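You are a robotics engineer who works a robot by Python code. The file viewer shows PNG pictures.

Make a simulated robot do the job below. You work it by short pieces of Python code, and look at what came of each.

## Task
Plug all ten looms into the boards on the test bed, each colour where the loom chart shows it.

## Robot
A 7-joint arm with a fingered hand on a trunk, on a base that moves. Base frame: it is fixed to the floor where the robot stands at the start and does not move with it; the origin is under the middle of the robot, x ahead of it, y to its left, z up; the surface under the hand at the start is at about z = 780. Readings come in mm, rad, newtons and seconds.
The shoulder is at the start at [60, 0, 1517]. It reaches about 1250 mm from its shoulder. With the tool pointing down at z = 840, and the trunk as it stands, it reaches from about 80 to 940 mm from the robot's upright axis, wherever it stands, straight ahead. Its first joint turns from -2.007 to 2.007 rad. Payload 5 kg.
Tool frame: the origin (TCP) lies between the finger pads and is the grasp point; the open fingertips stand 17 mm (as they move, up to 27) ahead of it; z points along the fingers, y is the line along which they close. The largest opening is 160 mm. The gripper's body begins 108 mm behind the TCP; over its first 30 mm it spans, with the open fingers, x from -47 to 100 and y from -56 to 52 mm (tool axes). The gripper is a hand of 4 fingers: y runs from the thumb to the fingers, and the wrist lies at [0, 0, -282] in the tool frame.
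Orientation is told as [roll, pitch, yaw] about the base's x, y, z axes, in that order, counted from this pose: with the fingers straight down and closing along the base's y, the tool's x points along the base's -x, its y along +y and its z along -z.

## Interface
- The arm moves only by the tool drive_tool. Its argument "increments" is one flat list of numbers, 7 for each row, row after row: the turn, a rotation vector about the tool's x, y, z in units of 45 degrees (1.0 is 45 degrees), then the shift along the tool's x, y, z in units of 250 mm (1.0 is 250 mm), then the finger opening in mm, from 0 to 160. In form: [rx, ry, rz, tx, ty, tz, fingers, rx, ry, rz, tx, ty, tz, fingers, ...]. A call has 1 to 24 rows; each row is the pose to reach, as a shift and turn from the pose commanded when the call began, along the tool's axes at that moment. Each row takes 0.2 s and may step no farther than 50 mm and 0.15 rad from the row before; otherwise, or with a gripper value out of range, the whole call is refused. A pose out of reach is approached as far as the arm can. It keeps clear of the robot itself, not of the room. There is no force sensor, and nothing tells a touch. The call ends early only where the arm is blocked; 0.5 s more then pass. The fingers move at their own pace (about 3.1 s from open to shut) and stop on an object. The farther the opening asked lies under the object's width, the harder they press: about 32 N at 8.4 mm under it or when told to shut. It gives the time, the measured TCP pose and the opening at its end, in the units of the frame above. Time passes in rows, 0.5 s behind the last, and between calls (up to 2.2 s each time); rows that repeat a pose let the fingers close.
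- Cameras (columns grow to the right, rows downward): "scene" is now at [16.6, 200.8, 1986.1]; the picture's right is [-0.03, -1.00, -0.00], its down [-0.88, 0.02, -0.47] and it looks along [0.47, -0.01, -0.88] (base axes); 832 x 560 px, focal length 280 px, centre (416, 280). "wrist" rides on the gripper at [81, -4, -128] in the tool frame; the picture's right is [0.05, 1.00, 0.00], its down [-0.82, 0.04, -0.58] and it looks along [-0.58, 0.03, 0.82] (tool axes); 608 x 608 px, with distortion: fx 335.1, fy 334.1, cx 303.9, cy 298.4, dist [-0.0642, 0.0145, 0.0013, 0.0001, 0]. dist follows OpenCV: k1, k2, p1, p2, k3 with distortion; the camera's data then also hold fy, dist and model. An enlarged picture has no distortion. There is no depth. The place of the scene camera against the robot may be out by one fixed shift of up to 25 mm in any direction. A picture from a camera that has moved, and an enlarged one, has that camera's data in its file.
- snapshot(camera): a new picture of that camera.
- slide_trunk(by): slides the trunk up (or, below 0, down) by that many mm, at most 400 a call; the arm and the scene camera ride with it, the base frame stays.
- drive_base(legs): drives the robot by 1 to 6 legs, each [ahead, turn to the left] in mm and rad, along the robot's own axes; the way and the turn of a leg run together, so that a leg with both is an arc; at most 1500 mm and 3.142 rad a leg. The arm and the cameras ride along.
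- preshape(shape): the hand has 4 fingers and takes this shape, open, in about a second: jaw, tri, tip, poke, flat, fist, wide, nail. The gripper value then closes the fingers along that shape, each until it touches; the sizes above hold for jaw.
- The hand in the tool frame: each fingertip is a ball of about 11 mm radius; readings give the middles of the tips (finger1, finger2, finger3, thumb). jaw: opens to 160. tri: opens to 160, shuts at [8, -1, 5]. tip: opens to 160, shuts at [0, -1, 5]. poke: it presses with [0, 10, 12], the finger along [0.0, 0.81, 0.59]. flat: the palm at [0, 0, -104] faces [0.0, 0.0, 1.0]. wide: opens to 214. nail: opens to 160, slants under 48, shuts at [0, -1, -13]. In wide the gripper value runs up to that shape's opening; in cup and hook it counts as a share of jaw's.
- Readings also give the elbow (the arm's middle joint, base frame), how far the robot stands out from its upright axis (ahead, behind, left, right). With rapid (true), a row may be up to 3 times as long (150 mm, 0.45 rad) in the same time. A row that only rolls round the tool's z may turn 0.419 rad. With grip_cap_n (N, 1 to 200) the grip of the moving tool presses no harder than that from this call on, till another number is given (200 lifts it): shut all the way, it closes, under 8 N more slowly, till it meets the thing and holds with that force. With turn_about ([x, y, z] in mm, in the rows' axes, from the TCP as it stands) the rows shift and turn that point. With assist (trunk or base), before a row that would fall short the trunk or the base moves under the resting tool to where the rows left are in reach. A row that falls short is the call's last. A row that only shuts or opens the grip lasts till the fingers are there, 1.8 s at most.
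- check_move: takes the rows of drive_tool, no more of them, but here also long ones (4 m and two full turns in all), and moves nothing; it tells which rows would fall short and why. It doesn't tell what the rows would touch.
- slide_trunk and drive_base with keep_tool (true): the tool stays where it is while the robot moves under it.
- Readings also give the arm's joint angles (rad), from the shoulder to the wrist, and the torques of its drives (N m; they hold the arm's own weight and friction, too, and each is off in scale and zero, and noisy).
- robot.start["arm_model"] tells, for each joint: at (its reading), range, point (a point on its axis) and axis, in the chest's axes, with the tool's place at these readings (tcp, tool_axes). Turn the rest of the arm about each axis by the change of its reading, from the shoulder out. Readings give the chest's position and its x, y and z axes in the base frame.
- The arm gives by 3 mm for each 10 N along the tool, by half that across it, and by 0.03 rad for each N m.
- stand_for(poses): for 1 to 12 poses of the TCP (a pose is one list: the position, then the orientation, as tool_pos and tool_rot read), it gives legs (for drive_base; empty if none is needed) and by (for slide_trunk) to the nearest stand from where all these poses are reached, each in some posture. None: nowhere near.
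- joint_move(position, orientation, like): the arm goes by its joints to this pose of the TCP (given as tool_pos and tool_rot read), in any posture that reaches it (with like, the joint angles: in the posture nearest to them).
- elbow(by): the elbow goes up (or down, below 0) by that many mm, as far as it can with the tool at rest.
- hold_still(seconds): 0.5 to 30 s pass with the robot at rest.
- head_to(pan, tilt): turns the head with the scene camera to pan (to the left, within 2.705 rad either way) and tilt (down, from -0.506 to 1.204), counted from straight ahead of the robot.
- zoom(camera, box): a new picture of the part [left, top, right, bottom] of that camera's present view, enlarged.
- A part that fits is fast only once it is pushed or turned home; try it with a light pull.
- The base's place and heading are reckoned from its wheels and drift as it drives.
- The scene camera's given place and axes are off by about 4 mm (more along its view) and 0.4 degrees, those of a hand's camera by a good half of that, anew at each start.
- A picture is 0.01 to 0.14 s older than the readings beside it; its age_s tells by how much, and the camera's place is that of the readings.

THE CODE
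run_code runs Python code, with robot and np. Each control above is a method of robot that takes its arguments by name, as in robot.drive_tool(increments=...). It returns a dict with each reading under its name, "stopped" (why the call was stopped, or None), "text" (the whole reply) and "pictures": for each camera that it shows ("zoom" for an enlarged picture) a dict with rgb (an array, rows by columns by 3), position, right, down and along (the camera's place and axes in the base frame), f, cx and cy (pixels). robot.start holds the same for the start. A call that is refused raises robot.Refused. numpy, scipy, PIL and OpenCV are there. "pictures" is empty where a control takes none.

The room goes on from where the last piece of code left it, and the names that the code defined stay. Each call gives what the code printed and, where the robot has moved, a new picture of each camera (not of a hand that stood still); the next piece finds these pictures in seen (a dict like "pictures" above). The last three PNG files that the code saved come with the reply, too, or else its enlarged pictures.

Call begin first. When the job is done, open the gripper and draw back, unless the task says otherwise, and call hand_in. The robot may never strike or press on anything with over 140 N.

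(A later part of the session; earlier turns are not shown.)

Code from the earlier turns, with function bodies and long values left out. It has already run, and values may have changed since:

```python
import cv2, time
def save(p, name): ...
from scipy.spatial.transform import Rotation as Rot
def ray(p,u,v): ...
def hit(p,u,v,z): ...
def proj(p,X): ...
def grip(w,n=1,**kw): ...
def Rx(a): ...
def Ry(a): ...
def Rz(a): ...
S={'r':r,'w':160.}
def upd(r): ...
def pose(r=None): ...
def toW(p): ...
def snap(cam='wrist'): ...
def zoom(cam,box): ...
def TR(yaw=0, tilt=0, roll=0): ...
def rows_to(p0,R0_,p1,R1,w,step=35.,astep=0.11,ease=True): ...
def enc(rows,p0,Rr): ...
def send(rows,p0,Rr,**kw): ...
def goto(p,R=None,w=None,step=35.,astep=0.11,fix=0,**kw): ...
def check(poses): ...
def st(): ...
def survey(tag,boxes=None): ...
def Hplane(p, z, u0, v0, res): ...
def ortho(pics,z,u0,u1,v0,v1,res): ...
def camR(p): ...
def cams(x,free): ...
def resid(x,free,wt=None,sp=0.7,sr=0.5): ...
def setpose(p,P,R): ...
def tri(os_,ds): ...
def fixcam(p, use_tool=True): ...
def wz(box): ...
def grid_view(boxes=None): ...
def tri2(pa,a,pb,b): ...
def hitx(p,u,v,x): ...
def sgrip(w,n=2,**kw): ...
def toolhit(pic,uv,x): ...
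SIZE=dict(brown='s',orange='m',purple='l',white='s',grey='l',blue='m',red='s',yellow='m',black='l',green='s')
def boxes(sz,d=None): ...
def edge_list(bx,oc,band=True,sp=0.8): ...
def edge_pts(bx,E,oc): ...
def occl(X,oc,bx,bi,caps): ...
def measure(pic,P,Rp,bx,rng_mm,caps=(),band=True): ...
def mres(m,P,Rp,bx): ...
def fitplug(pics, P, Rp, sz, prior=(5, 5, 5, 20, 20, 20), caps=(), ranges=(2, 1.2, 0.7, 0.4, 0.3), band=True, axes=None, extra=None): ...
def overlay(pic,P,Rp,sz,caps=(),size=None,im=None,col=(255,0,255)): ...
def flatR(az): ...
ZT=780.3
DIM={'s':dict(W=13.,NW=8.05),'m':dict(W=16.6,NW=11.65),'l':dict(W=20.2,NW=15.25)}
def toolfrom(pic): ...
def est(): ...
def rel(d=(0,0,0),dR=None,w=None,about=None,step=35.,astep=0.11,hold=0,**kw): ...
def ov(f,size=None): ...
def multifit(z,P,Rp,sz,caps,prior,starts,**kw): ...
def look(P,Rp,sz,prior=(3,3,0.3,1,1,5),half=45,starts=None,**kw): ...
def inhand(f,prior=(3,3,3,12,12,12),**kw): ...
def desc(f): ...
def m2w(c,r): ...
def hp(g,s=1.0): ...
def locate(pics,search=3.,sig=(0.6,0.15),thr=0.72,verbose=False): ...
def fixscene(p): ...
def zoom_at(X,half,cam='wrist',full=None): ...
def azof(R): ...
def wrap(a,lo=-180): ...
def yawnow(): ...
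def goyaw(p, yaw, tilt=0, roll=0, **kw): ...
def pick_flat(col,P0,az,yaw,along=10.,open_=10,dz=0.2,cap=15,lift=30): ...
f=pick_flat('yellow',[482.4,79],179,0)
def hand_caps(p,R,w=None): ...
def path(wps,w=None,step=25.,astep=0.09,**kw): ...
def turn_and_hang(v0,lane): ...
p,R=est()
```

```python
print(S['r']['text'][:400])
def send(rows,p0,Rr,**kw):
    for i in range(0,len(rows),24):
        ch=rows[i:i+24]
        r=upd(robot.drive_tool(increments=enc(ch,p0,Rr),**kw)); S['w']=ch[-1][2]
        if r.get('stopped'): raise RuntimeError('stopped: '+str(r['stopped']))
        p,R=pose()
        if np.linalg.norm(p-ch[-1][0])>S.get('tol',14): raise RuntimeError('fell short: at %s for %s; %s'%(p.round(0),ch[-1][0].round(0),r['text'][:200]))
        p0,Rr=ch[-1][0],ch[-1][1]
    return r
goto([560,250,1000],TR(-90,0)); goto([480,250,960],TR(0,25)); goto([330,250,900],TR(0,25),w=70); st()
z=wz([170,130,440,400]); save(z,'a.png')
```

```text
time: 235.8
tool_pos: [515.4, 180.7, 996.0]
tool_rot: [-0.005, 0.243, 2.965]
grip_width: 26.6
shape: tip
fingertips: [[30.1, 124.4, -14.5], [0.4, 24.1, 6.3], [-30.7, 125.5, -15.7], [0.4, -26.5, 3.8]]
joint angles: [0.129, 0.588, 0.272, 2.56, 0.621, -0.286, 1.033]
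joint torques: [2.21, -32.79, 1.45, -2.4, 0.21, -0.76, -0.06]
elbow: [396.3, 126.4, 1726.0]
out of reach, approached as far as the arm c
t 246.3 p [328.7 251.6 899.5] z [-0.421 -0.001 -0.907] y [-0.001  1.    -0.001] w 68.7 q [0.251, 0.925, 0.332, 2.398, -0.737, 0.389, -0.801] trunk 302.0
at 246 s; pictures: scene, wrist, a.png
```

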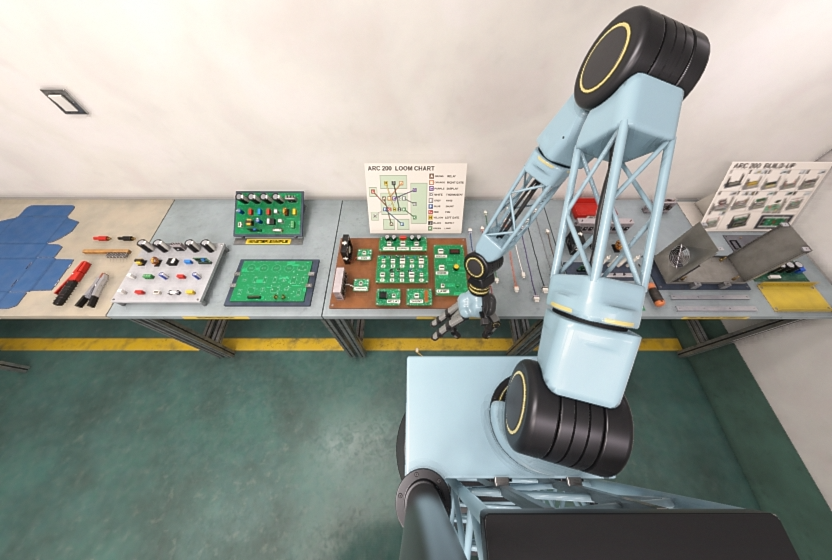

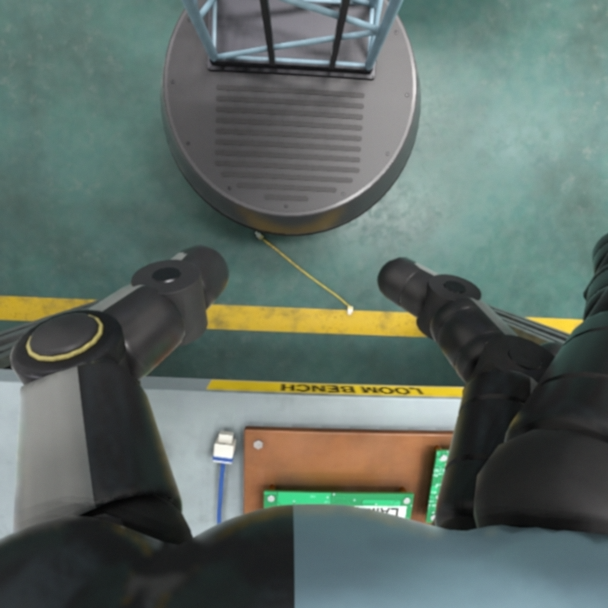

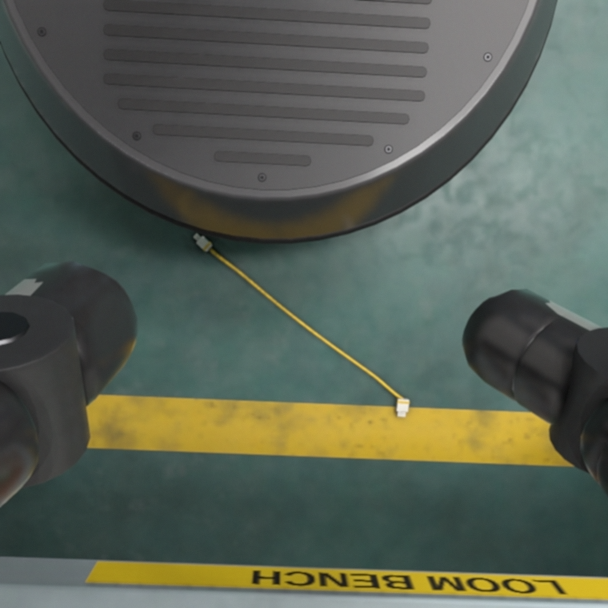

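```python
FLOOR=dict(clamped=hit(z,203,243,6),swivel=hit(z,402,407,6)); print(FLOOR)
goto([480,150,960],TR(0,10)); goto([563,25,900],TR(0,0),w=27)
upd(robot.preshape(shape='nail')); sgrip(27,3); sgrip(27,4); print(S['r']['fingertips'])
goto([563,25,815],TR(0,0),fix=1)
f=look(np.array([553,25.5,786.35]),flatR(180),'m',prior=(4,4,0.3,1,1,8),half=45); print(desc(f),f['P'])
Rg=TR(wrap(azof(f['R'])-180)); c=f['P']-f['R'][:,2]*9
rel(np.r_[c[:2],785]-Rg@np.array([0,-1.3,0])-f['tp'],Rg@f['tR'].T,step=10)
for i in range(6):
    z=zoom_at(f['P'],45); p,R=toolfrom(z); g=fitplug([z],f['P'],f['R'],'m',prior=(2,2,2,1,1,3)); r=S['r']
    print(i,'tool z',p[2].round(2),'plug in tool',(R.T@(g['P']-p)).round(2),round(g['q'],2),r['fingertips'],r['joint torques'][1])
    if i<5: rel([0,0,-1])
save(overlay(z,g['P'],g['R'],'m'),'a.png')
```

```text
{'clamped': array([306.301, 132.796,   6.   ]), 'swivel': array([526.99 , 427.646,   6.   ])}
[[30.0, 125.6, -14.6], [-0.3, 23.9, -11.6], [-30.1, 124.7, -15.1], [0.0, -26.5, -14.2]]
Pt [ 9.09  2.2  28.41] nose_t [1.    0.024 0.003] wid_t [-0.024  1.    -0.005] q 0.98 [554.752  25.573 786.164]
0 tool z 785.97 plug in tool [ 9.09 -1.33 -0.11] 0.99 [[30.0, 125.6, -14.6], [-0.3, 23.9, -11.6], [-30.1, 124.7, -15.1], [0.0, -26.5, -14.2]] -47.35
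1 tool z 784.15 plug in tool [ 9.09 -1.86 -1.9 ] 0.99 [[30.0, 125.6, -14.6], [-0.3, 23.9, -11.6], [-30.1, 124.7, -15.1], [0.0, -26.5, -14.2]] -46.99
2 tool z 783.79 plug in tool [ 9.08 -0.67 -2.87] 0.99 [[30.0, 125.6, -14.6], [-0.3, 23.9, -11.6], [-30.1, 124.7, -15.1], [0.0, -26.5, -14.2]] -46.82
3 tool z 782.17 plug in tool [ 9.37 -0.73 -4.11] 0.99 [[30.0, 125.6, -14.6], [-0.3, 23.9, -11.6], [-30.1, 124.7, -15.1], [0.0, -26.5, -14.2]] -47.05
4 tool z 782.23 plug in tool [ 8.45 -0.57 -4.24] 0.99 [[30.0, 125.6, -14.6], [-0.3, 23.9, -11.6], [-30.1, 124.7, -15.1], [0.0, -26.5, -14.2]] -46.89
5 tool z 780.99 plug in tool [ 8.54 -0.57 -5.52] 0.99 [[30.0, 125.6, -14.6], [-0.3, 23.9, -11.6], [-30.1, 124.7, -15.1], [0.0, -26.5, -14.2]] -47.06
at 261 s; pictures: scene, wrist, a.png
```

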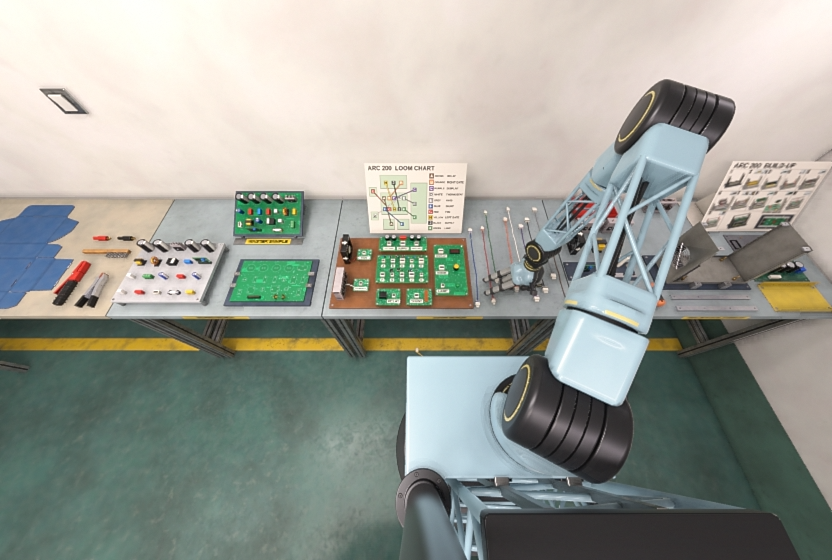

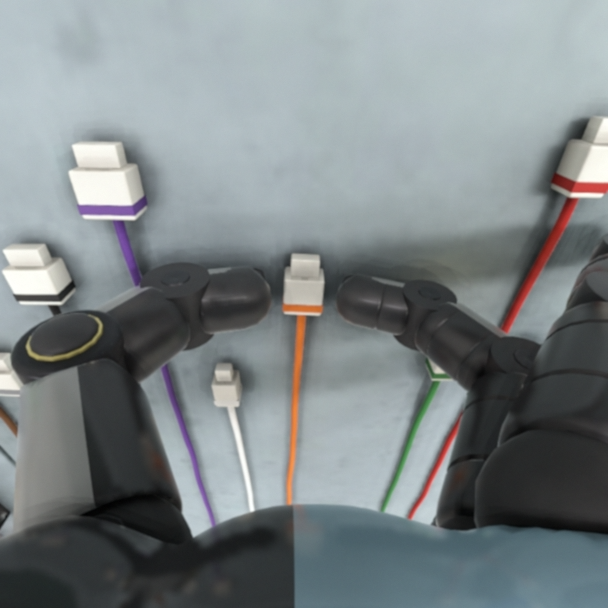

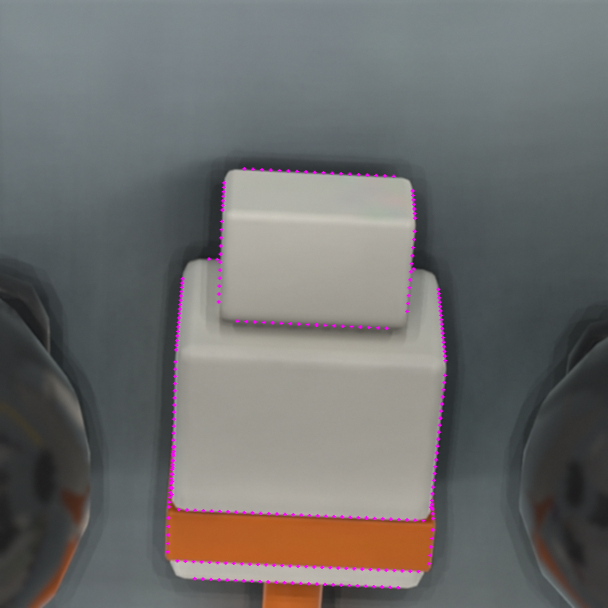

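```python
for i in range(3):
    rel([0,0,-0.7])
    z=zoom_at(f['P'],45); p,R=toolfrom(z); g=fitplug([z],f['P'],f['R'],'m',prior=(2,2,2,1,1,3)); r=S['r']
    print(i,'tool z',p[2].round(2),'plug in tool',(R.T@(g['P']-p)).round(2),round(g['q'],2),r['fingertips'],r['joint torques'][1])
r=sgrip(0,3,grip_cap_n=5); print(r['grip_width'],r['fingertips'])
z0=zoom_at(f['P'],55)
rel([0,0,25],step=8,ease=False) if False else rel([0,0,25],step=10)
r=upd(robot.hold_still(seconds=1)); print(r['grip_width'],r['fingertips'])
def hand_caps(p,R,w=None):
    ft=np.array(S['r']['fingertips']); yf,yt=ft[1,1],ft[3,1]; f=lambda a: p+R@np.array(a,float); d=yf-20.8; e=-yt-23.3
    if S['r']['shape']=='nail' and ft[1,2]<0:
        F=[(0,yf,ft[1,2]),(0,yf+26,-21),(0,66+d*0.5,-55),(0,35,-110)]; T=[(0,yt,ft[3,2]),(0,yt-24,-22),(0,-69-e*0.5,-55),(0,-38,-108)]
    else:
        F=[(0,yf,5.8),(0,40+d,-10),(0,54.6+d*0.5,-50),(0,35,-110)]; T=[(0,yt,3.8),(0,-35.4-e,-16),(0,-58-e*0.5,-51),(0,-38,-108)]
    return [(f(F[0]),f(F[1]),11.9),(f(F[1]),f(F[2]),13),(f(F[2]),f(F[3]),14),(f(T[0]),f(T[1]),13.9),(f(T[1]),f(T[2]),14.5),(f(T[2]),f(T[3]),16)]
f['Pt']=np.array([8.6,-1.5,-6.3]); f=inhand(f); print(desc(f))
save(np.hstack([z0['rgb'],ov(f)]),'a.png')
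```

```text
0 tool z 780.0 plug in tool [ 9.87 -0.55 -6.53] 0.99 [[30.0, 125.6, -14.6], [-0.3, 23.9, -11.6], [-30.1, 124.7, -15.1], [0.0, -26.5, -14.2]] -46.62
1 tool z 779.88 plug in tool [ 9.   -0.33 -6.78] 0.99 [[30.0, 125.6, -14.6], [-0.3, 23.9, -11.6], [-30.1, 124.7, -15.1], [0.0, -26.5, -14.2]] -46.63
2 tool z 778.74 plug in tool [ 7.94  0.71 -7.89] 0.99 [[30.0, 125.6, -14.6], [-0.3, 23.9, -11.6], [-30.1, 124.7, -15.1], [0.0, -26.5, -14.2]] -47.45
14.2 [[29.8, 119.4, -8.4], [0.4, 15.2, -13.2], [-30.5, 117.6, -8.2], [-0.6, -20.3, -15.1]]
12.7 [[30.4, 108.9, -1.8], [-0.1, 15.7, -12.2], [-29.6, 102.6, 0.9], [0.0, -19.6, -14.9]]
Pt [ 7.87 -1.73 -7.74] nose_t [ 1.    -0.011  0.002] wid_t [0.011 1.    0.028] q 0.99
at 266 s; pictures: scene, wrist, a.png
```

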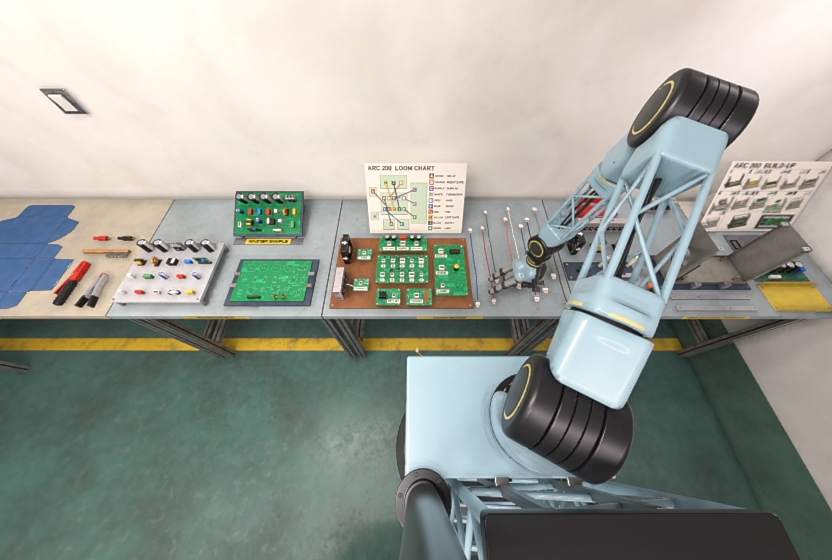

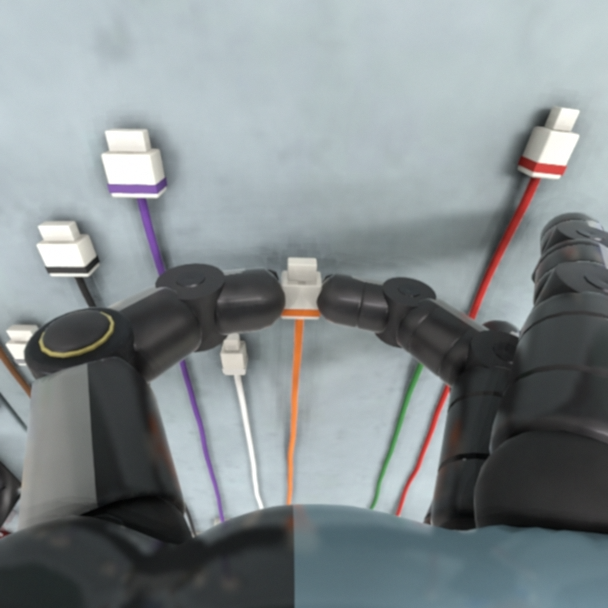

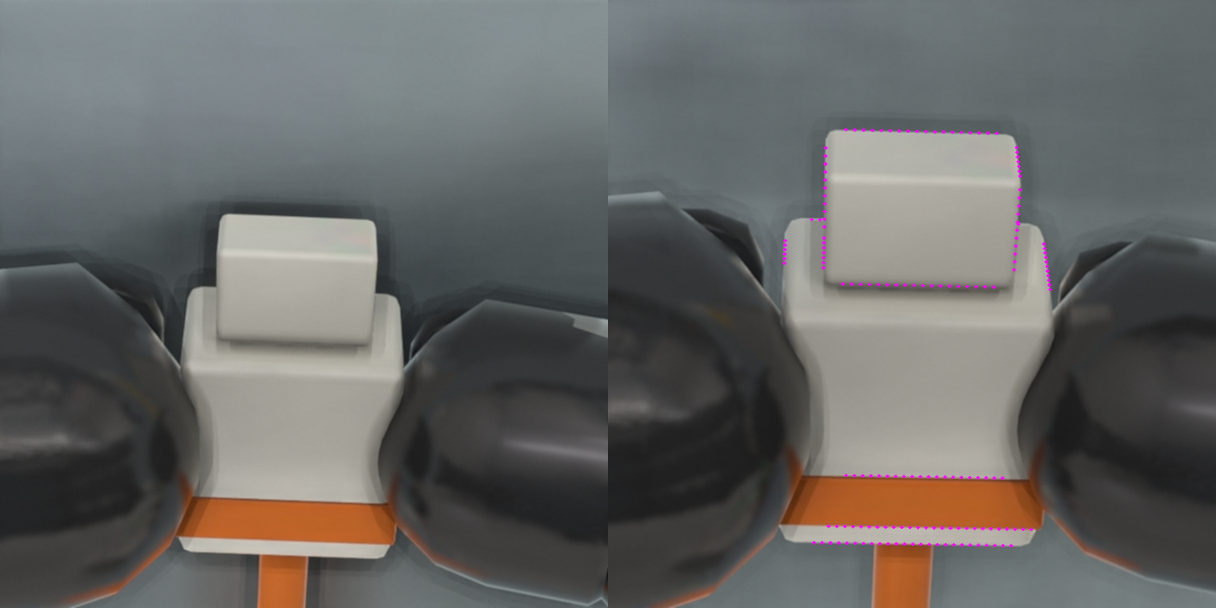

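```python
r=upd(robot.hold_still(seconds=1)); print(r['fingertips'],r['joint torques'])
for dz in (-10,-5,-5,-3):
    rel([0,0,dz],step=8); r=S['r']; print(est()[0].round(1),r['fingertips'],r['joint torques'])
r=sgrip(27,4); r=sgrip(27,4); print(r['fingertips'])
p,R=est(); Pn=p+R@f['Pt']; Pn[2]=786.35
f=look(Pn,flatR(181),'m',prior=(3,3,1,1,1,8)); print(desc(f),f['P'])
for i in range(8):
    rel([0,0,-1.0])
    z=zoom_at(f['P'],45); p,R=toolfrom(z); g=fitplug([z],f['P'],f['R'],'m',prior=(2,2,2,1,1,3)); r=S['r']; Pt=R.T@(g['P']-p)
    print(i,'tool z',p[2].round(2),'plug in tool',Pt.round(2),round(g['q'],2),r['fingertips'],r['joint torques'][1])
    if r['joint torques'][1]>-43.5: break
```

```text
[[30.4, 108.9, -1.8], [-0.1, 15.7, -12.2], [-29.6, 102.6, 0.9], [0.0, -19.6, -14.9]] [1.42, -46.36, 1.74, -3.03, 0.38, -0.37, -0.07]
[564.   26.1 793.8] [[30.4, 108.9, -1.8], [-0.1, 15.7, -12.2], [-29.6, 102.6, 0.9], [0.0, -19.6, -14.9]] [1.28, -45.21, 1.79, -2.66, 0.26, -0.37, -0.14]
[563.8  26.2 790.5] [[30.4, 108.9, -1.8], [-0.1, 15.7, -12.2], [-30.0, 102.1, 1.0], [0.0, -19.6, -14.9]] [-0.26, -41.87, 2.64, -2.08, 0.26, -0.26, -0.1]
[563.5  25.9 788. ] [[30.4, 108.9, -1.8], [-0.1, 15.7, -12.2], [-29.8, 102.9, 0.5], [0.0, -19.6, -14.9]] [-0.77, -38.94, 3.11, -1.25, 0.28, -0.18, -0.11]
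[563.4  27.  786.8] [[30.4, 108.9, -1.8], [-0.1, 15.7, -12.2], [-30.0, 101.5, -0.1], [0.0, -19.6, -14.9]] [-2.71, -36.78, 3.6, -0.97, 0.3, -0.22, -0.01]
[[30.1, 123.9, -15.3], [-0.2, 23.5, -12.0], [-29.7, 121.7, -13.2], [0.1, -27.5, -14.2]]
Pt [ 8.66 -2.01 -5.98] nose_t [ 1.    -0.003  0.006] wid_t [0.003 1.    0.   ] q 0.99 [554.257  24.013 786.494]
0 tool z 780.03 plug in tool [ 8.85 -1.96 -6.84] 0.89 [[30.1, 123.9, -15.3], [-0.2, 23.5, -12.0], [-29.7, 121.7, -13.2], [0.1, -27.5, -14.2]] -46.4
1 tool z 779.7 plug in tool [ 8.81 -2.   -7.23] 0.89 [[30.1, 123.9, -15.3], [-0.2, 23.5, -12.0], [-29.7, 124.9, -14.9], [0.1, -27.5, -14.2]] -46.82
2 tool z 777.73 plug in tool [ 8.94 -1.97 -7.87] 0.95 [[30.1, 123.9, -15.3], [-0.2, 23.5, -12.0], [-29.4, 123.3, -14.0], [0.1, -27.5, -14.2]] -46.5
3 tool z 777.49 plug in tool [ 8.99 -1.84 -7.94] 0.97 [[30.1, 123.9, -15.3], [-0.2, 23.5, -12.0], [-29.4, 123.3, -14.0], [-0.3, -26.2, -15.0]] -45.3
4 tool z 777.51 plug in tool [ 9.06 -2.07 -8.03] 0.95 [[30.1, 123.9, -15.3], [-0.2, 23.5, -12.0], [-29.4, 123.3, -14.0], [-0.3, -26.2, -15.0]] -44.39
5 tool z 777.52 plug in tool [ 9.08 -2.06 -8.03] 0.95 [[30.1, 123.9, -15.3], [-0.2, 23.5, -12.0], [-29.4, 123.3, -14.0], [-0.3, -26.2, -15.0]] -42.17
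at 276 s; pictures: scene, wrist, 416_zoom.png, 419_zoom.png, 422_zoom.png
```

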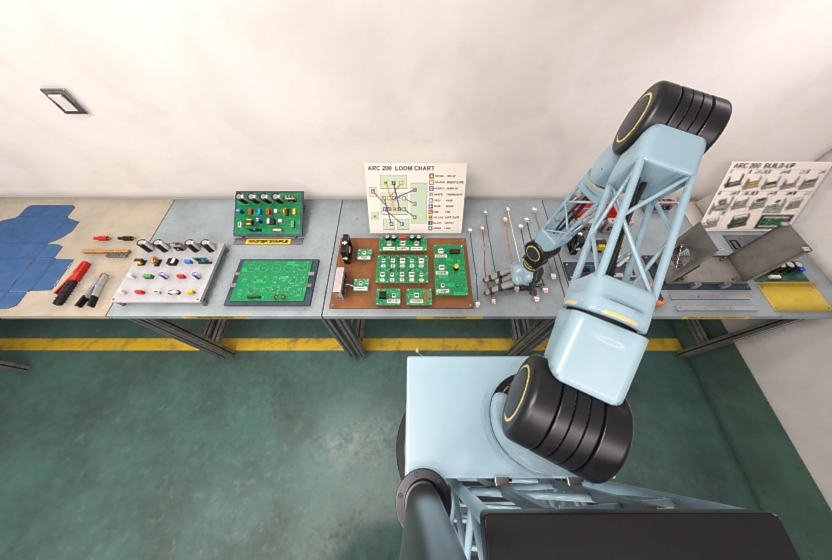

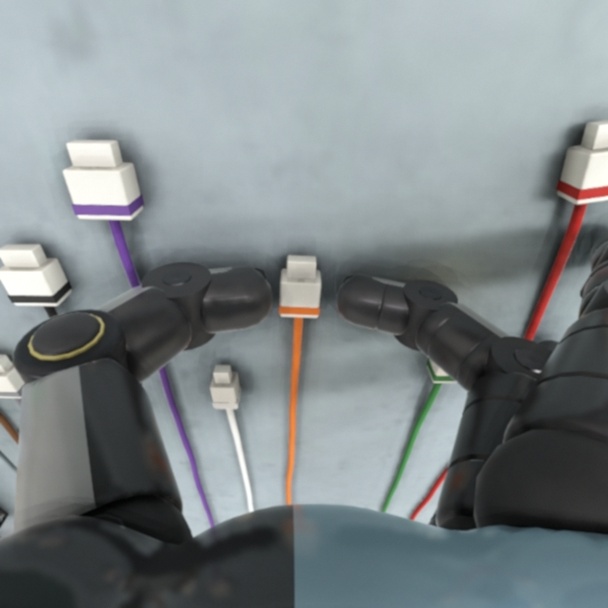

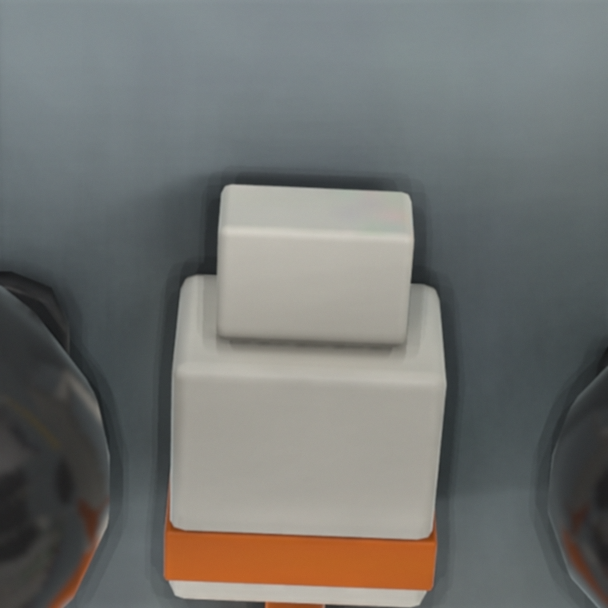

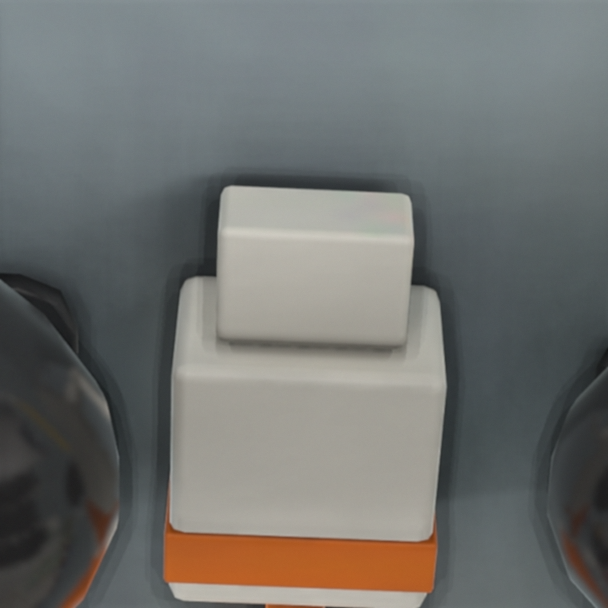

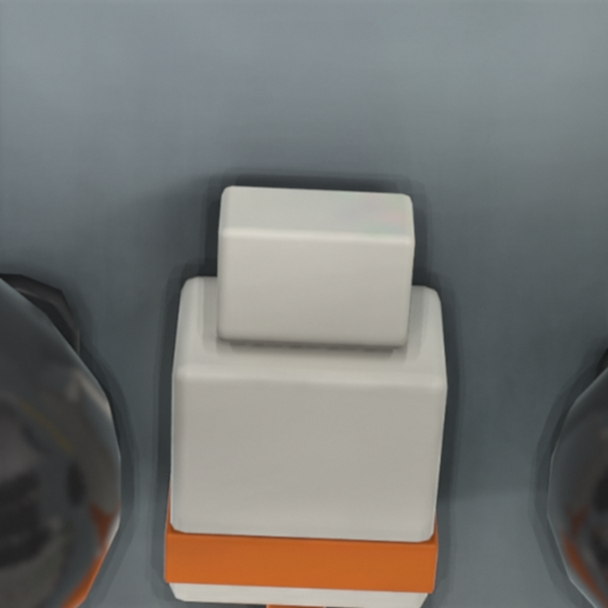

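```python
def tiny(): save(np.zeros((8,8,3),np.uint8),'t.png')
rel([0,0,2.3])
f=look(f['P'],f['R'],'m',prior=(3,3,1,1,1,4)); print(desc(f),S['r']['joint torques'][1])
r=sgrip(0,3,grip_cap_n=6); rel([0,0,30],step=10); f['Pt'][1]=-1.7
f=inhand(f); print(S['r']['grip_width'],desc(f))
path([([600,30,960],TR(0)),([680,40,1120],None),([680,45,1200],None)],step=20); f=inhand(f); print(S['r']['grip_width'],desc(f))
goto([700,45,1200],TR(-90),astep=0.1); f=inhand(f); print(S['r']['grip_width'],desc(f))
goto([640,45,1200],TR(-180),astep=0.1); f=inhand(f); print(S['r']['grip_width'],desc(f))
upd(robot.hold_still(seconds=5)); f=inhand(f); print(S['r']['grip_width'],desc(f),S['r']['fingertips'])
save(np.hstack([ov(f,400),cv2.resize(zoom_at([560,45,1000],60,'scene')['rgb'],(594,400))]),'a.png')
```

```text
Pt [ 9.09 -2.14 -8.02] nose_t [ 1.    -0.003  0.008] wid_t [ 0.003  1.    -0.001] q 0.99 -43.37
13.3 Pt [ 8.27 -1.48 -8.17] nose_t [1.    0.006 0.001] wid_t [-0.006  1.     0.007] q 0.97
13.2 Pt [ 8.58 -1.55 -8.96] nose_t [ 0.996  0.006 -0.088] wid_t [-0.005  1.     0.009] q 0.95
13.2 Pt [ 8.68 -1.52 -9.07] nose_t [ 0.996  0.01  -0.091] wid_t [-0.009  1.     0.008] q 0.98
13.2 Pt [ 8.64 -1.53 -8.76] nose_t [ 0.997  0.009 -0.081] wid_t [-0.009  1.     0.008] q 1.00
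13.2 Pt [ 8.63 -1.52 -8.76] nose_t [ 0.997  0.01  -0.082] wid_t [-0.009  1.     0.008] q 1.00 [[30.3, 94.0, 5.3], [-0.2, 15.1, -11.8], [-29.7, 94.0, 4.0], [-0.5, -19.4, -14.3]]
at 301 s; pictures: scene, wrist, a.png
```

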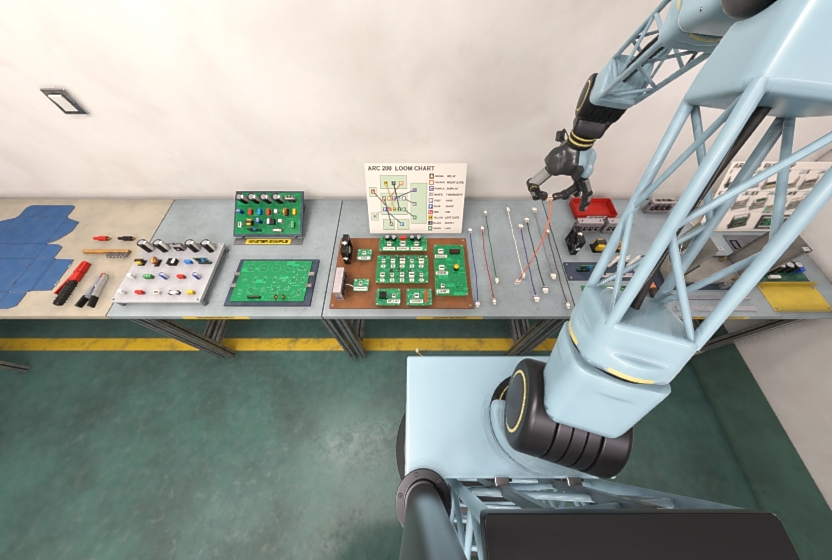

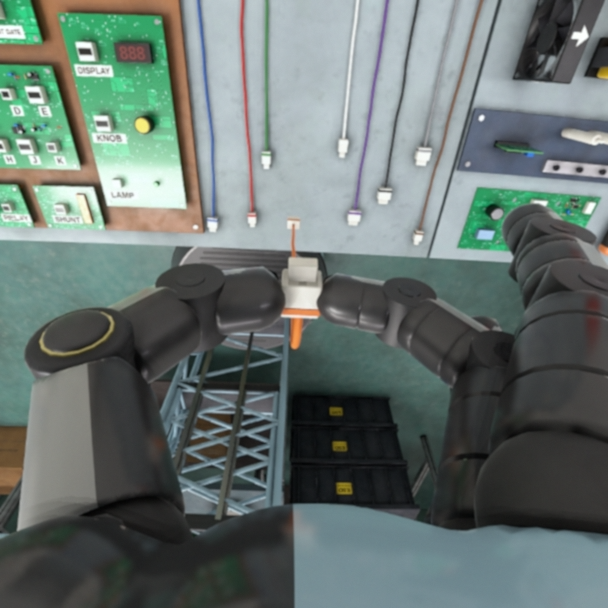

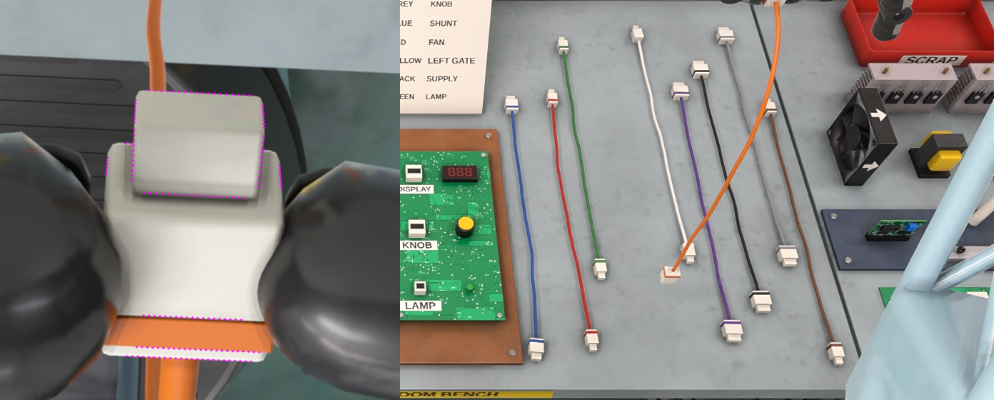

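```python
def held(Wd): 
    ft=np.array(S['r']['fingertips']); g=ft[1,1]-ft[3,1]
    if g<Wd+13: raise RuntimeError('grip lost? ball gap %.1f'%g)
lane=45
goto([500,lane,1190],TR(-180),step=20); held(16.6)
path([([500,lane,1060],None),([560,lane,940],None)],step=16); held(16.6)
path([([680,lane,830],None),([725,lane,805],TR(-180,0,9))],step=14); held(16.6)
goto([742,lane,790],TR(-180,0,9),step=8,fix=1); st()
p,R=est(); rel([0,0,784.5-p[2]],step=5); print(S['r']['joint torques'])
sgrip(27,4); rel([0,0,110],step=25)
upd(robot.preshape(shape='tip'))
goyaw([420,lane,900],0,w=40); goto([385,lane,830],TR(0,0),w=40); st()
save(np.hstack([zoom_at([385,lane,770],60)['rgb'],cv2.resize(zoom_at([400,lane,770],30,'scene')['rgb'],(903,608))]),'a.png')
```

```text
t 313.2 p [742.5  45.9 789.6] z [-0.004 -0.15  -0.989] y [ 0.007 -0.989  0.15 ] w 13.2 q [0.059, 1.206, -0.187, 1.546, 0.063, 0.38, 1.379] trunk 302.0
[1.23, -53.15, -4.31, -7.54, 0.24, -0.48, -0.08]
t 328.1 p [384.4  45.  830.4] z [ 0.  0. -1.] y [0.003 1.    0.   ] w 40.5 q [0.037, 1.082, -0.435, 2.393, -0.948, -0.476, -0.927] trunk 302.0
at 328 s; pictures: scene, wrist, a.png
```

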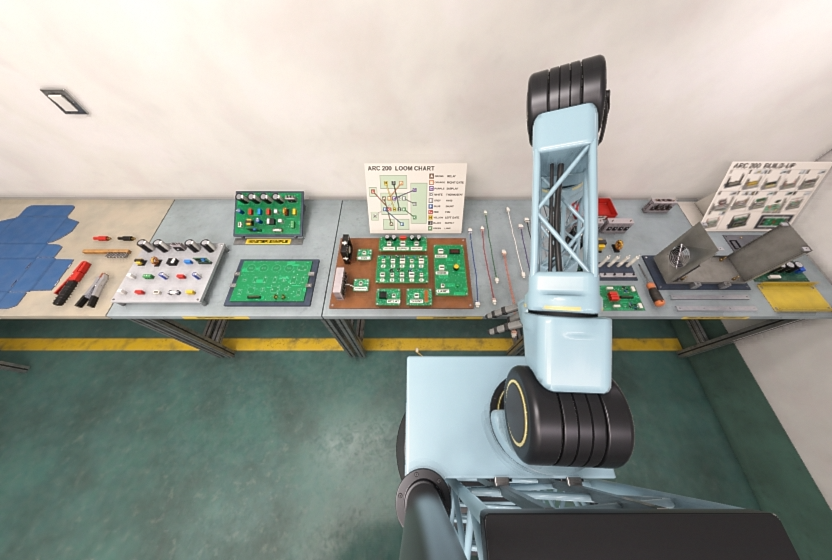

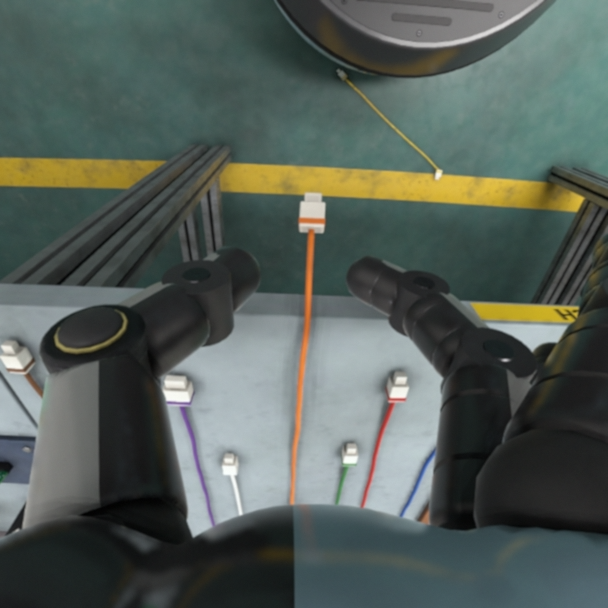

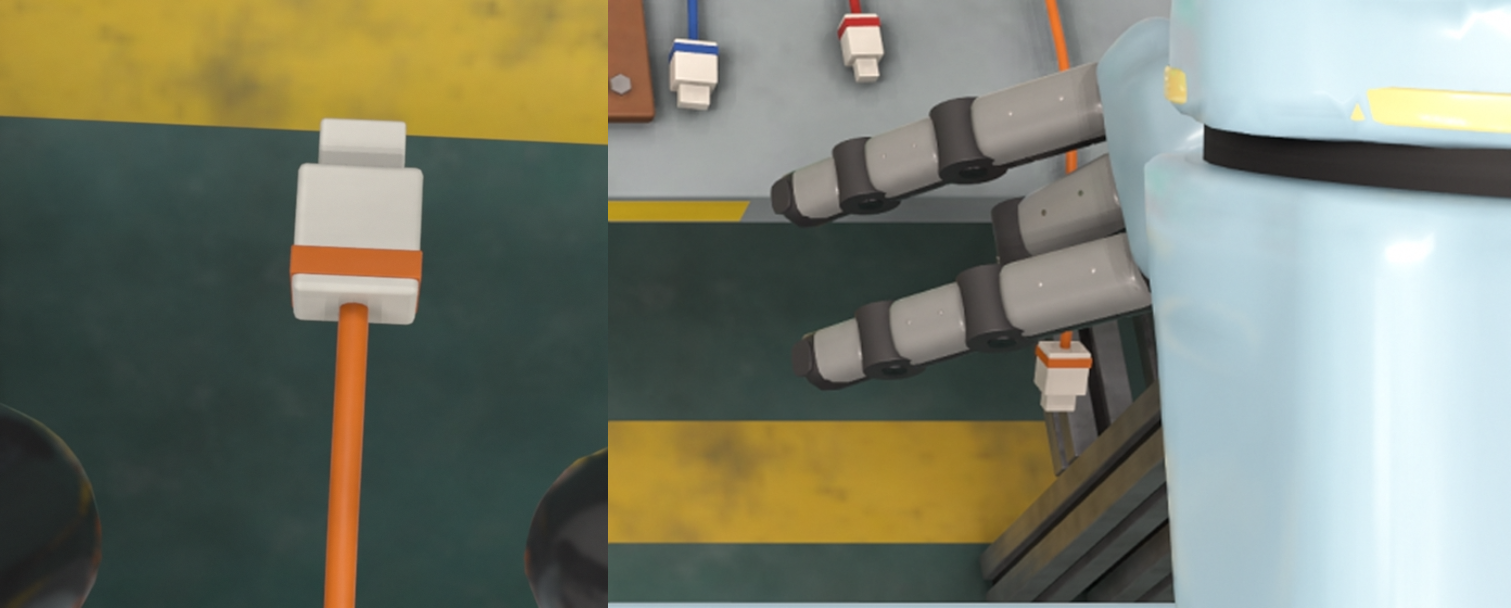

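```python
def plugR(az,pitch,roll=0):
    # nose toward azimuth az, pitch degrees below the horizontal; roll about the nose
    return Rz(az)@Ry(pitch)@flatR(0)@Rz(roll)
def ang(R): 
    n=R[:,2]; return 'nose %s pitch %.1f az %.1f | wid %s'%(n.round(2),np.degrees(np.arcsin(-n[2])),azof(R),R[:,1].round(2))
z=zoom_at([385,lane,770],60)
def init_from(z,uv,dist,Rp): return z['position']+ray(z,*uv)*dist-Rp@np.array([0,0,-9.])
best=None
for pit in (40,55,70):
    Rp=plugR(180,pit); g=fitplug([z],init_from(z,(357,243),z['f']*16.9/131+5,Rp),Rp,'m',prior=(8,8,8,20,20,20),ranges=(3,2,1.2,0.7,0.4,0.3)); print(pit,g['P'],ang(g['R']),g['q'])
    if best is None or g['q']>best['q']: best=g
g=best
for t in (5,20):
    upd(robot.hold_still(seconds=t)); f=look(g['P'],g['R'],'m',prior=(5,5,5,20,20,20)); print(f['P'],ang(f['R']),f['q']); g=f
save(ov(f,400),'a.png')
```

```text
40 [381.124  51.42  735.064] nose [-0.7   0.02 -0.71] pitch 45.3 az 178.5 | wid [-0.02  1.    0.05] 0.9575757575757575
55 [381.123  51.419 735.07 ] nose [-0.7   0.02 -0.71] pitch 45.3 az 178.5 | wid [-0.02  1.    0.05] 0.9575757575757575
70 [383.297  51.467 734.376] nose [-0.4   0.03 -0.92] pitch 66.4 az 175.4 | wid [-0.02  1.    0.04] 0.735084035818909
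[381.359  51.343 734.606] nose [-0.7   0.02 -0.71] pitch 45.2 az 178.5 | wid [-0.02  1.    0.05] 0.9878787878787879
[381.353  51.357 734.616] nose [-0.7   0.02 -0.71] pitch 45.2 az 178.5 | wid [-0.02  1.    0.05] 0.9818181818181818
at 353 s; pictures: scene, wrist, a.png
```

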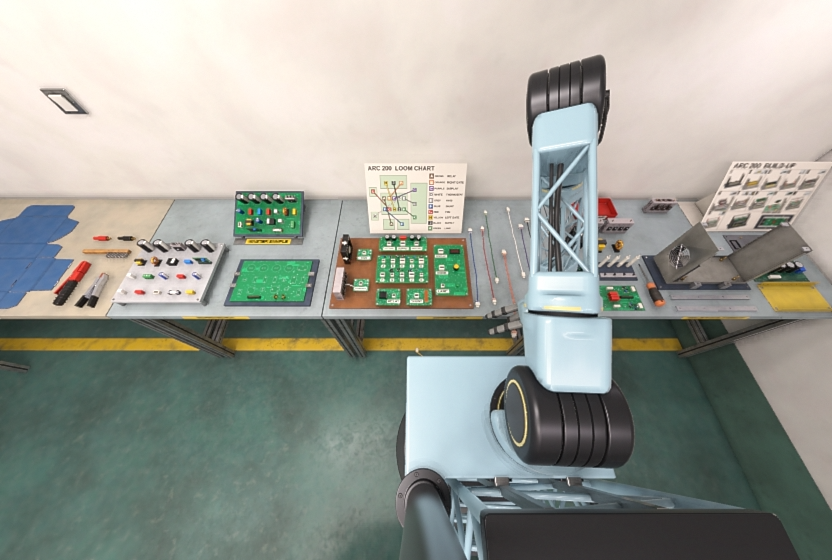

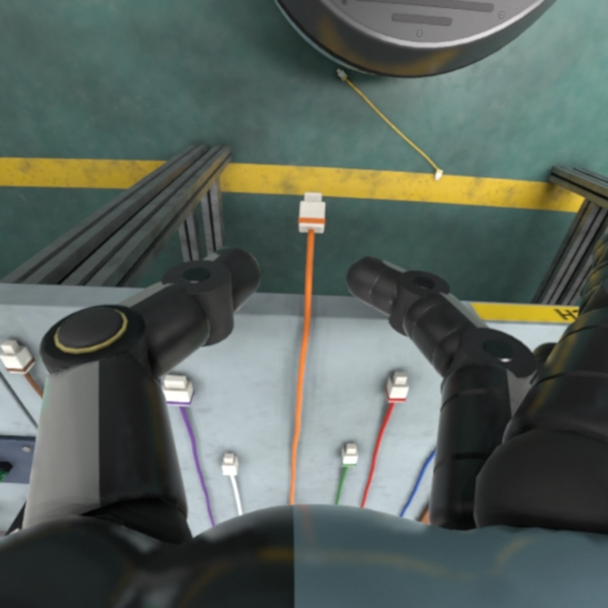

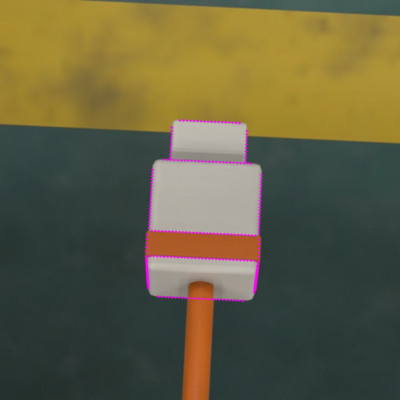

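```python
goto([420,60,900],TR(0,0),w=120)
upd(robot.slide_trunk(by=150,keep_tool=True))
goto([470,130,870],TR(-90,-30)); st()
z=wz([60,100,460,500]); save(z,'a.png')
```

```text
t 361.5 p [468.4 128.2 870.9] z [-0.003 -0.502 -0.865] y [ 1.    -0.001 -0.003] w 116.9 q [-0.579, 1.4, -0.412, 2.1, 0.581, -0.11, -0.115] trunk 152.0
at 361 s; pictures: scene, wrist, a.png
```

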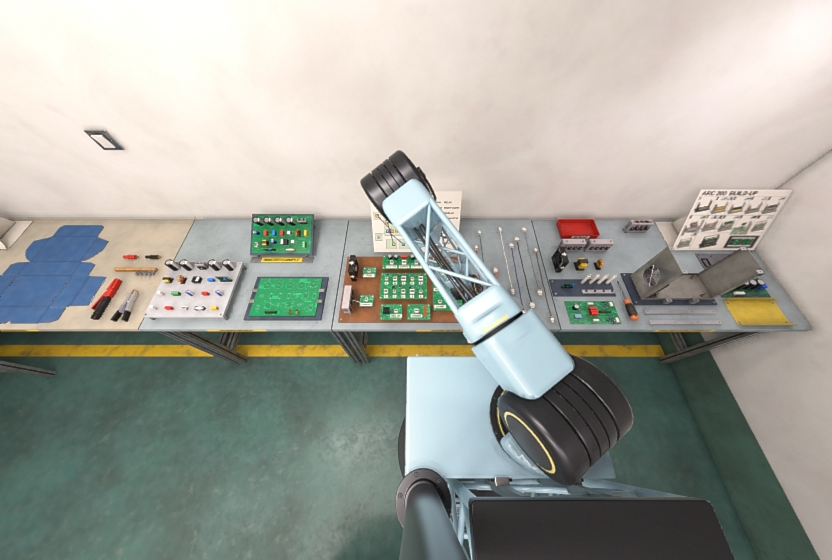

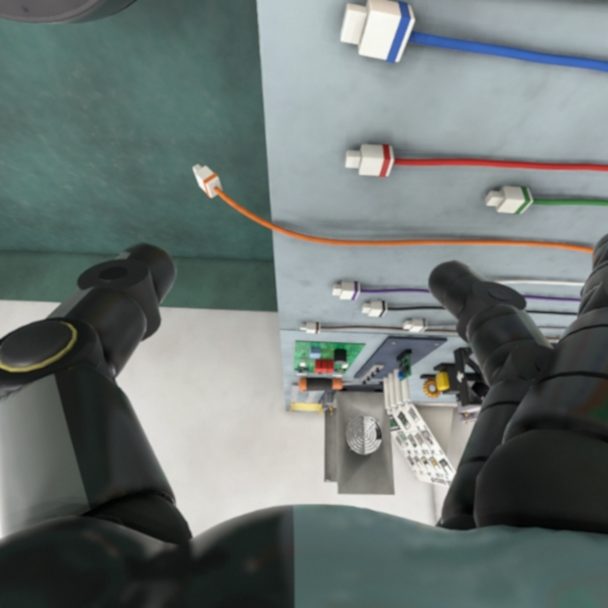

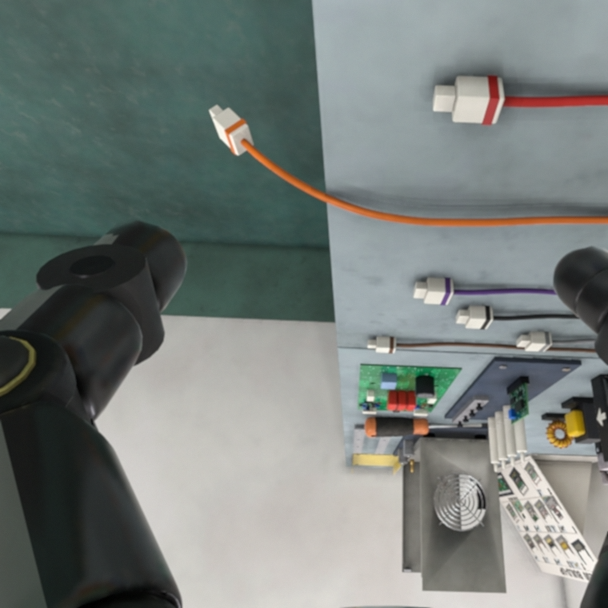

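```python
PIN=np.array([0,-1.7,4.8])
def pinch_pose(P,Rp,Rg,along=12.,off=(0,0,0)): return P-Rp[:,2]*along+np.array(off)-Rg@PIN
def servo_to(f,Rg,along=12.,back=0.,step=12,prior=(3,3,3,6,6,6),**kw):
    tgt=pinch_pose(f['P'],f['R'],Rg,along)-Rg[:,2]*back
    rel(tgt-f['tp'],Rg@f['tR'].T,step=step,**kw); return look(f['P'],f['R'],f['sz'],prior=prior)
def aimR(y,z):
    y=y/np.linalg.norm(y); z=z-y*(y@z); z=z/np.linalg.norm(z); return np.stack([np.cross(y,z),y,z],1)
goto([420,70,880],TR(-30,0),w=29); goto([390,51,810],TR(0,0),w=29); st()
f=look(f['P'],f['R'],'m',prior=(5,5,5,10,10,10)); print(f['P'],ang(f['R']),f['q'])
Rg=aimR(f['R'][:,1]*np.sign(f['R'][1,1]),np.array([0,0,-1.]))
f=servo_to(f,Rg,back=22); print(f['P'],desc(f))
f=servo_to(f,Rg); print(f['P'],desc(f))
r=sgrip(0,4,grip_cap_n=10); f=inhand(f); print(r['grip_width'],r['fingertips'],desc(f)); a=ov(f,400)
# turn about the plug's rear so that it points down
dR=Rot.align_vectors([[0,0,-1.]],[f['R'][:,2]])[0].as_matrix(); ab=f['Pt']+f['Rt']@[0,0,-18]
print(check([(pose()[0]+[0,0,0],dR@pose()[1])]))
rel([0,0,0],dR,about=ab,astep=0.08); st(); f=inhand(f); print(f['P'],ang(f['R']),desc(f))
r=sgrip(30,4); upd(robot.hold_still(seconds=2)); f=look(f['P'],f['R'],'m',prior=(5,5,5,25,25,25)); print(f['P'],ang(f['R']),desc(f))
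save(np.hstack([a,ov(f,400)]),'a.png')
```

```text
t 366.6 p [389.9  52.9 810.4] z [-0.003  0.003 -1.   ] y [-0.001  1.     0.003] w 29.6 q [0.021, 1.452, -0.361, 2.133, -0.733, -0.555, -0.984] trunk 152.0
[381.708  51.329 733.444] nose [-0.71  0.02 -0.71] pitch 45.0 az 178.2 | wid [-0.02  1.    0.05] 0.927710843373494
[381.825  50.912 734.282] Pt [ 9.37 -1.   36.71] nose_t [ 0.707 -0.004  0.707] wid_t [-0.001  1.     0.006] q 1.00
[382.472  52.107 734.833] Pt [ 6.86 -0.86 13.24] nose_t [ 0.701 -0.008  0.713] wid_t [0.001 1.    0.011] q 1.00
12.8 [[29.4, 103.2, 1.1], [-0.1, 16.6, 6.3], [-30.1, 95.8, 3.1], [-0.2, -17.8, 4.4]] Pt [ 5.76 -0.07 14.35] nose_t [ 0.682 -0.022  0.731] wid_t [-0.032  0.998  0.059] q 1.00
every row is in reach
fingertips at the last pose, as now bent (base frame): [[384.0, 88.0, 727.0], [399.0, 0.0, 742.0], [429.0, 77.0, 766.0], [393.0, -34.0, 743.0]]
t 374.8 p [390.5  53.1 744. ] z [ 0.679  0.048 -0.732] y [-0.053  0.998  0.017] w 12.7 q [0.168, 1.901, -0.335, 2.028, -0.314, -1.593, -1.422] trunk 152.0
[395.341  53.112 728.958] nose [-0.02 -0.01 -1.  ] pitch 89.0 az -147.1 | wid [ 0.02  1.   -0.01] Pt [ 5.71 -0.03 14.69] nose_t [ 0.692 -0.026  0.721] wid_t [-0.033  0.997  0.068] q 0.94
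[392.427  54.97  727.967] nose [-0.09  0.05 -0.99] pitch 84.2 az 151.3 | wid [-0.02  1.    0.05] Pt [ 8.44  1.93 13.5 ] nose_t [0.741 0.036 0.67 ] wid_t [-0.044  0.999 -0.005] q 0.68
at 379 s; pictures: scene, wrist, a.png
```

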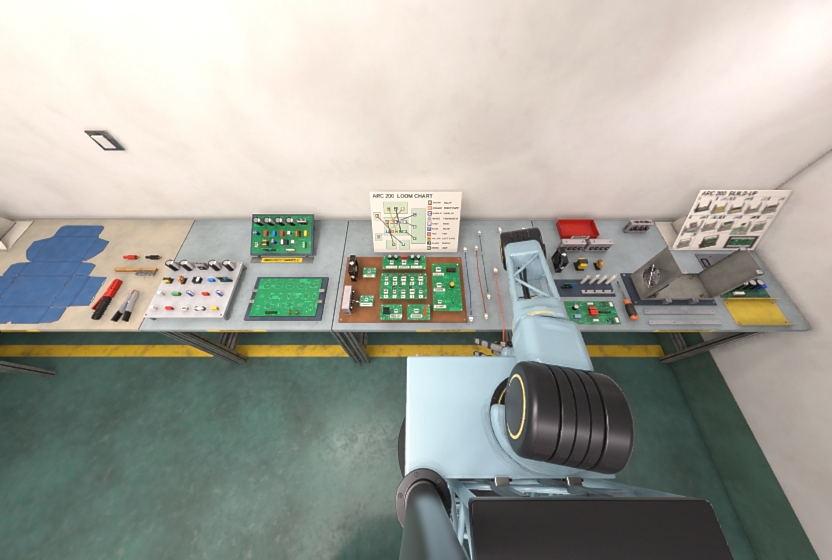

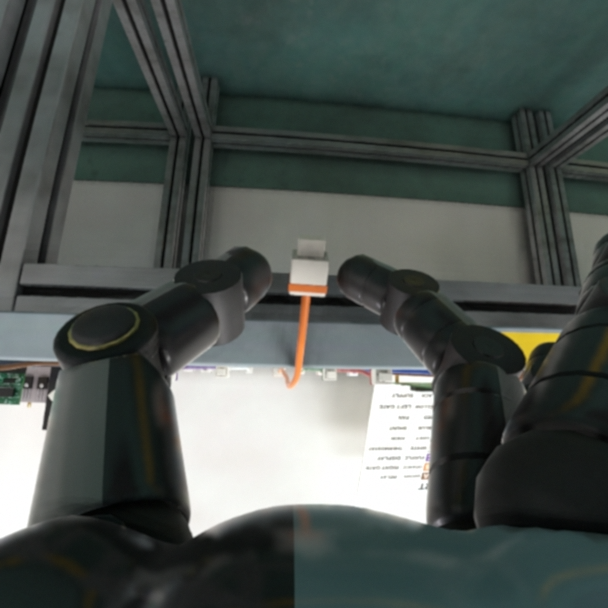

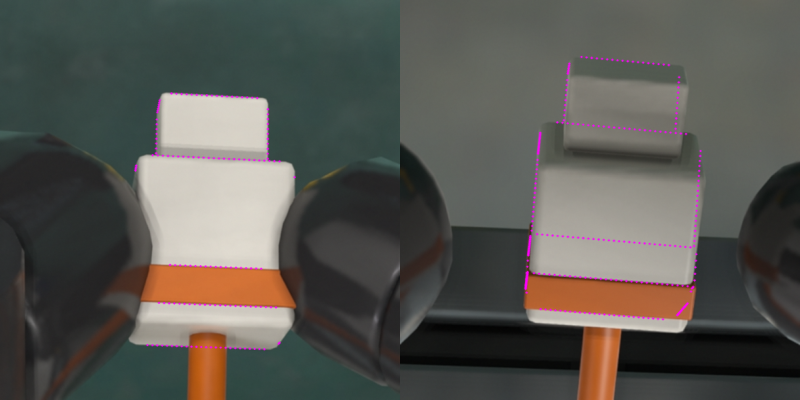

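```python
def look_multi(P,Rp,sz,rots,prior=(6,6,6,20,20,20),half=45,shifts=(0,),z=None,ranges=(3,2,1.2,0.7,0.4,0.3)):
    z=z or zoom_at(P+Rp@[0,0,-5],half); p,R=toolfrom(z); caps=hand_caps(p,R); best=None; mid=np.array([0,0,-9.])
    for dR in rots:
        for s in shifts:
            R1=dR@Rp; g=fitplug([z],P+Rp@mid-R1@mid+s,R1,sz,prior=prior,caps=caps,ranges=ranges)
            if best is None or g['q']>best['q']: best=g
        if best['q']>0.95: break
    f=best; f.update(pic=z,tp=p,tR=R,caps=caps,sz=sz,Pt=R.T@(f['P']-p),Rt=R.T@f['R']); return f
f=look_multi(f['P'],f['R'],'m',[Ry(a) for a in (15,25,35,45)]); print(f['P'],ang(f['R']),desc(f)); a=ov(f,400)
goto([385,53,800],TR(0,-20),step=15); goto([380,100,860],TR(0,10)); 
z=zoom_at(FLOOR['swivel'],25); 
save(np.hstack([a,cv2.resize(z['rgb'],(400,400))]),'a.png')
f=look(f['P'],f['R'],'m',prior=(5,5,5,10,10,10)); print(f['P'],ang(f['R']),f['q'])
```

```text
[384.187  54.41  731.436] nose [-0.64  0.   -0.76] pitch 49.9 az 179.7 | wid [-0.04  1.    0.04] Pt [12.12  1.87  5.33] nose_t [0.992 0.024 0.122] wid_t [-0.023  1.    -0.012] q 0.92
[384.669  53.758 730.551] nose [-0.67  0.02 -0.74] pitch 47.9 az 178.5 | wid [-0.03  1.    0.05] 0.9290322580645162
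at 383 s; pictures: scene, wrist, a.png
```

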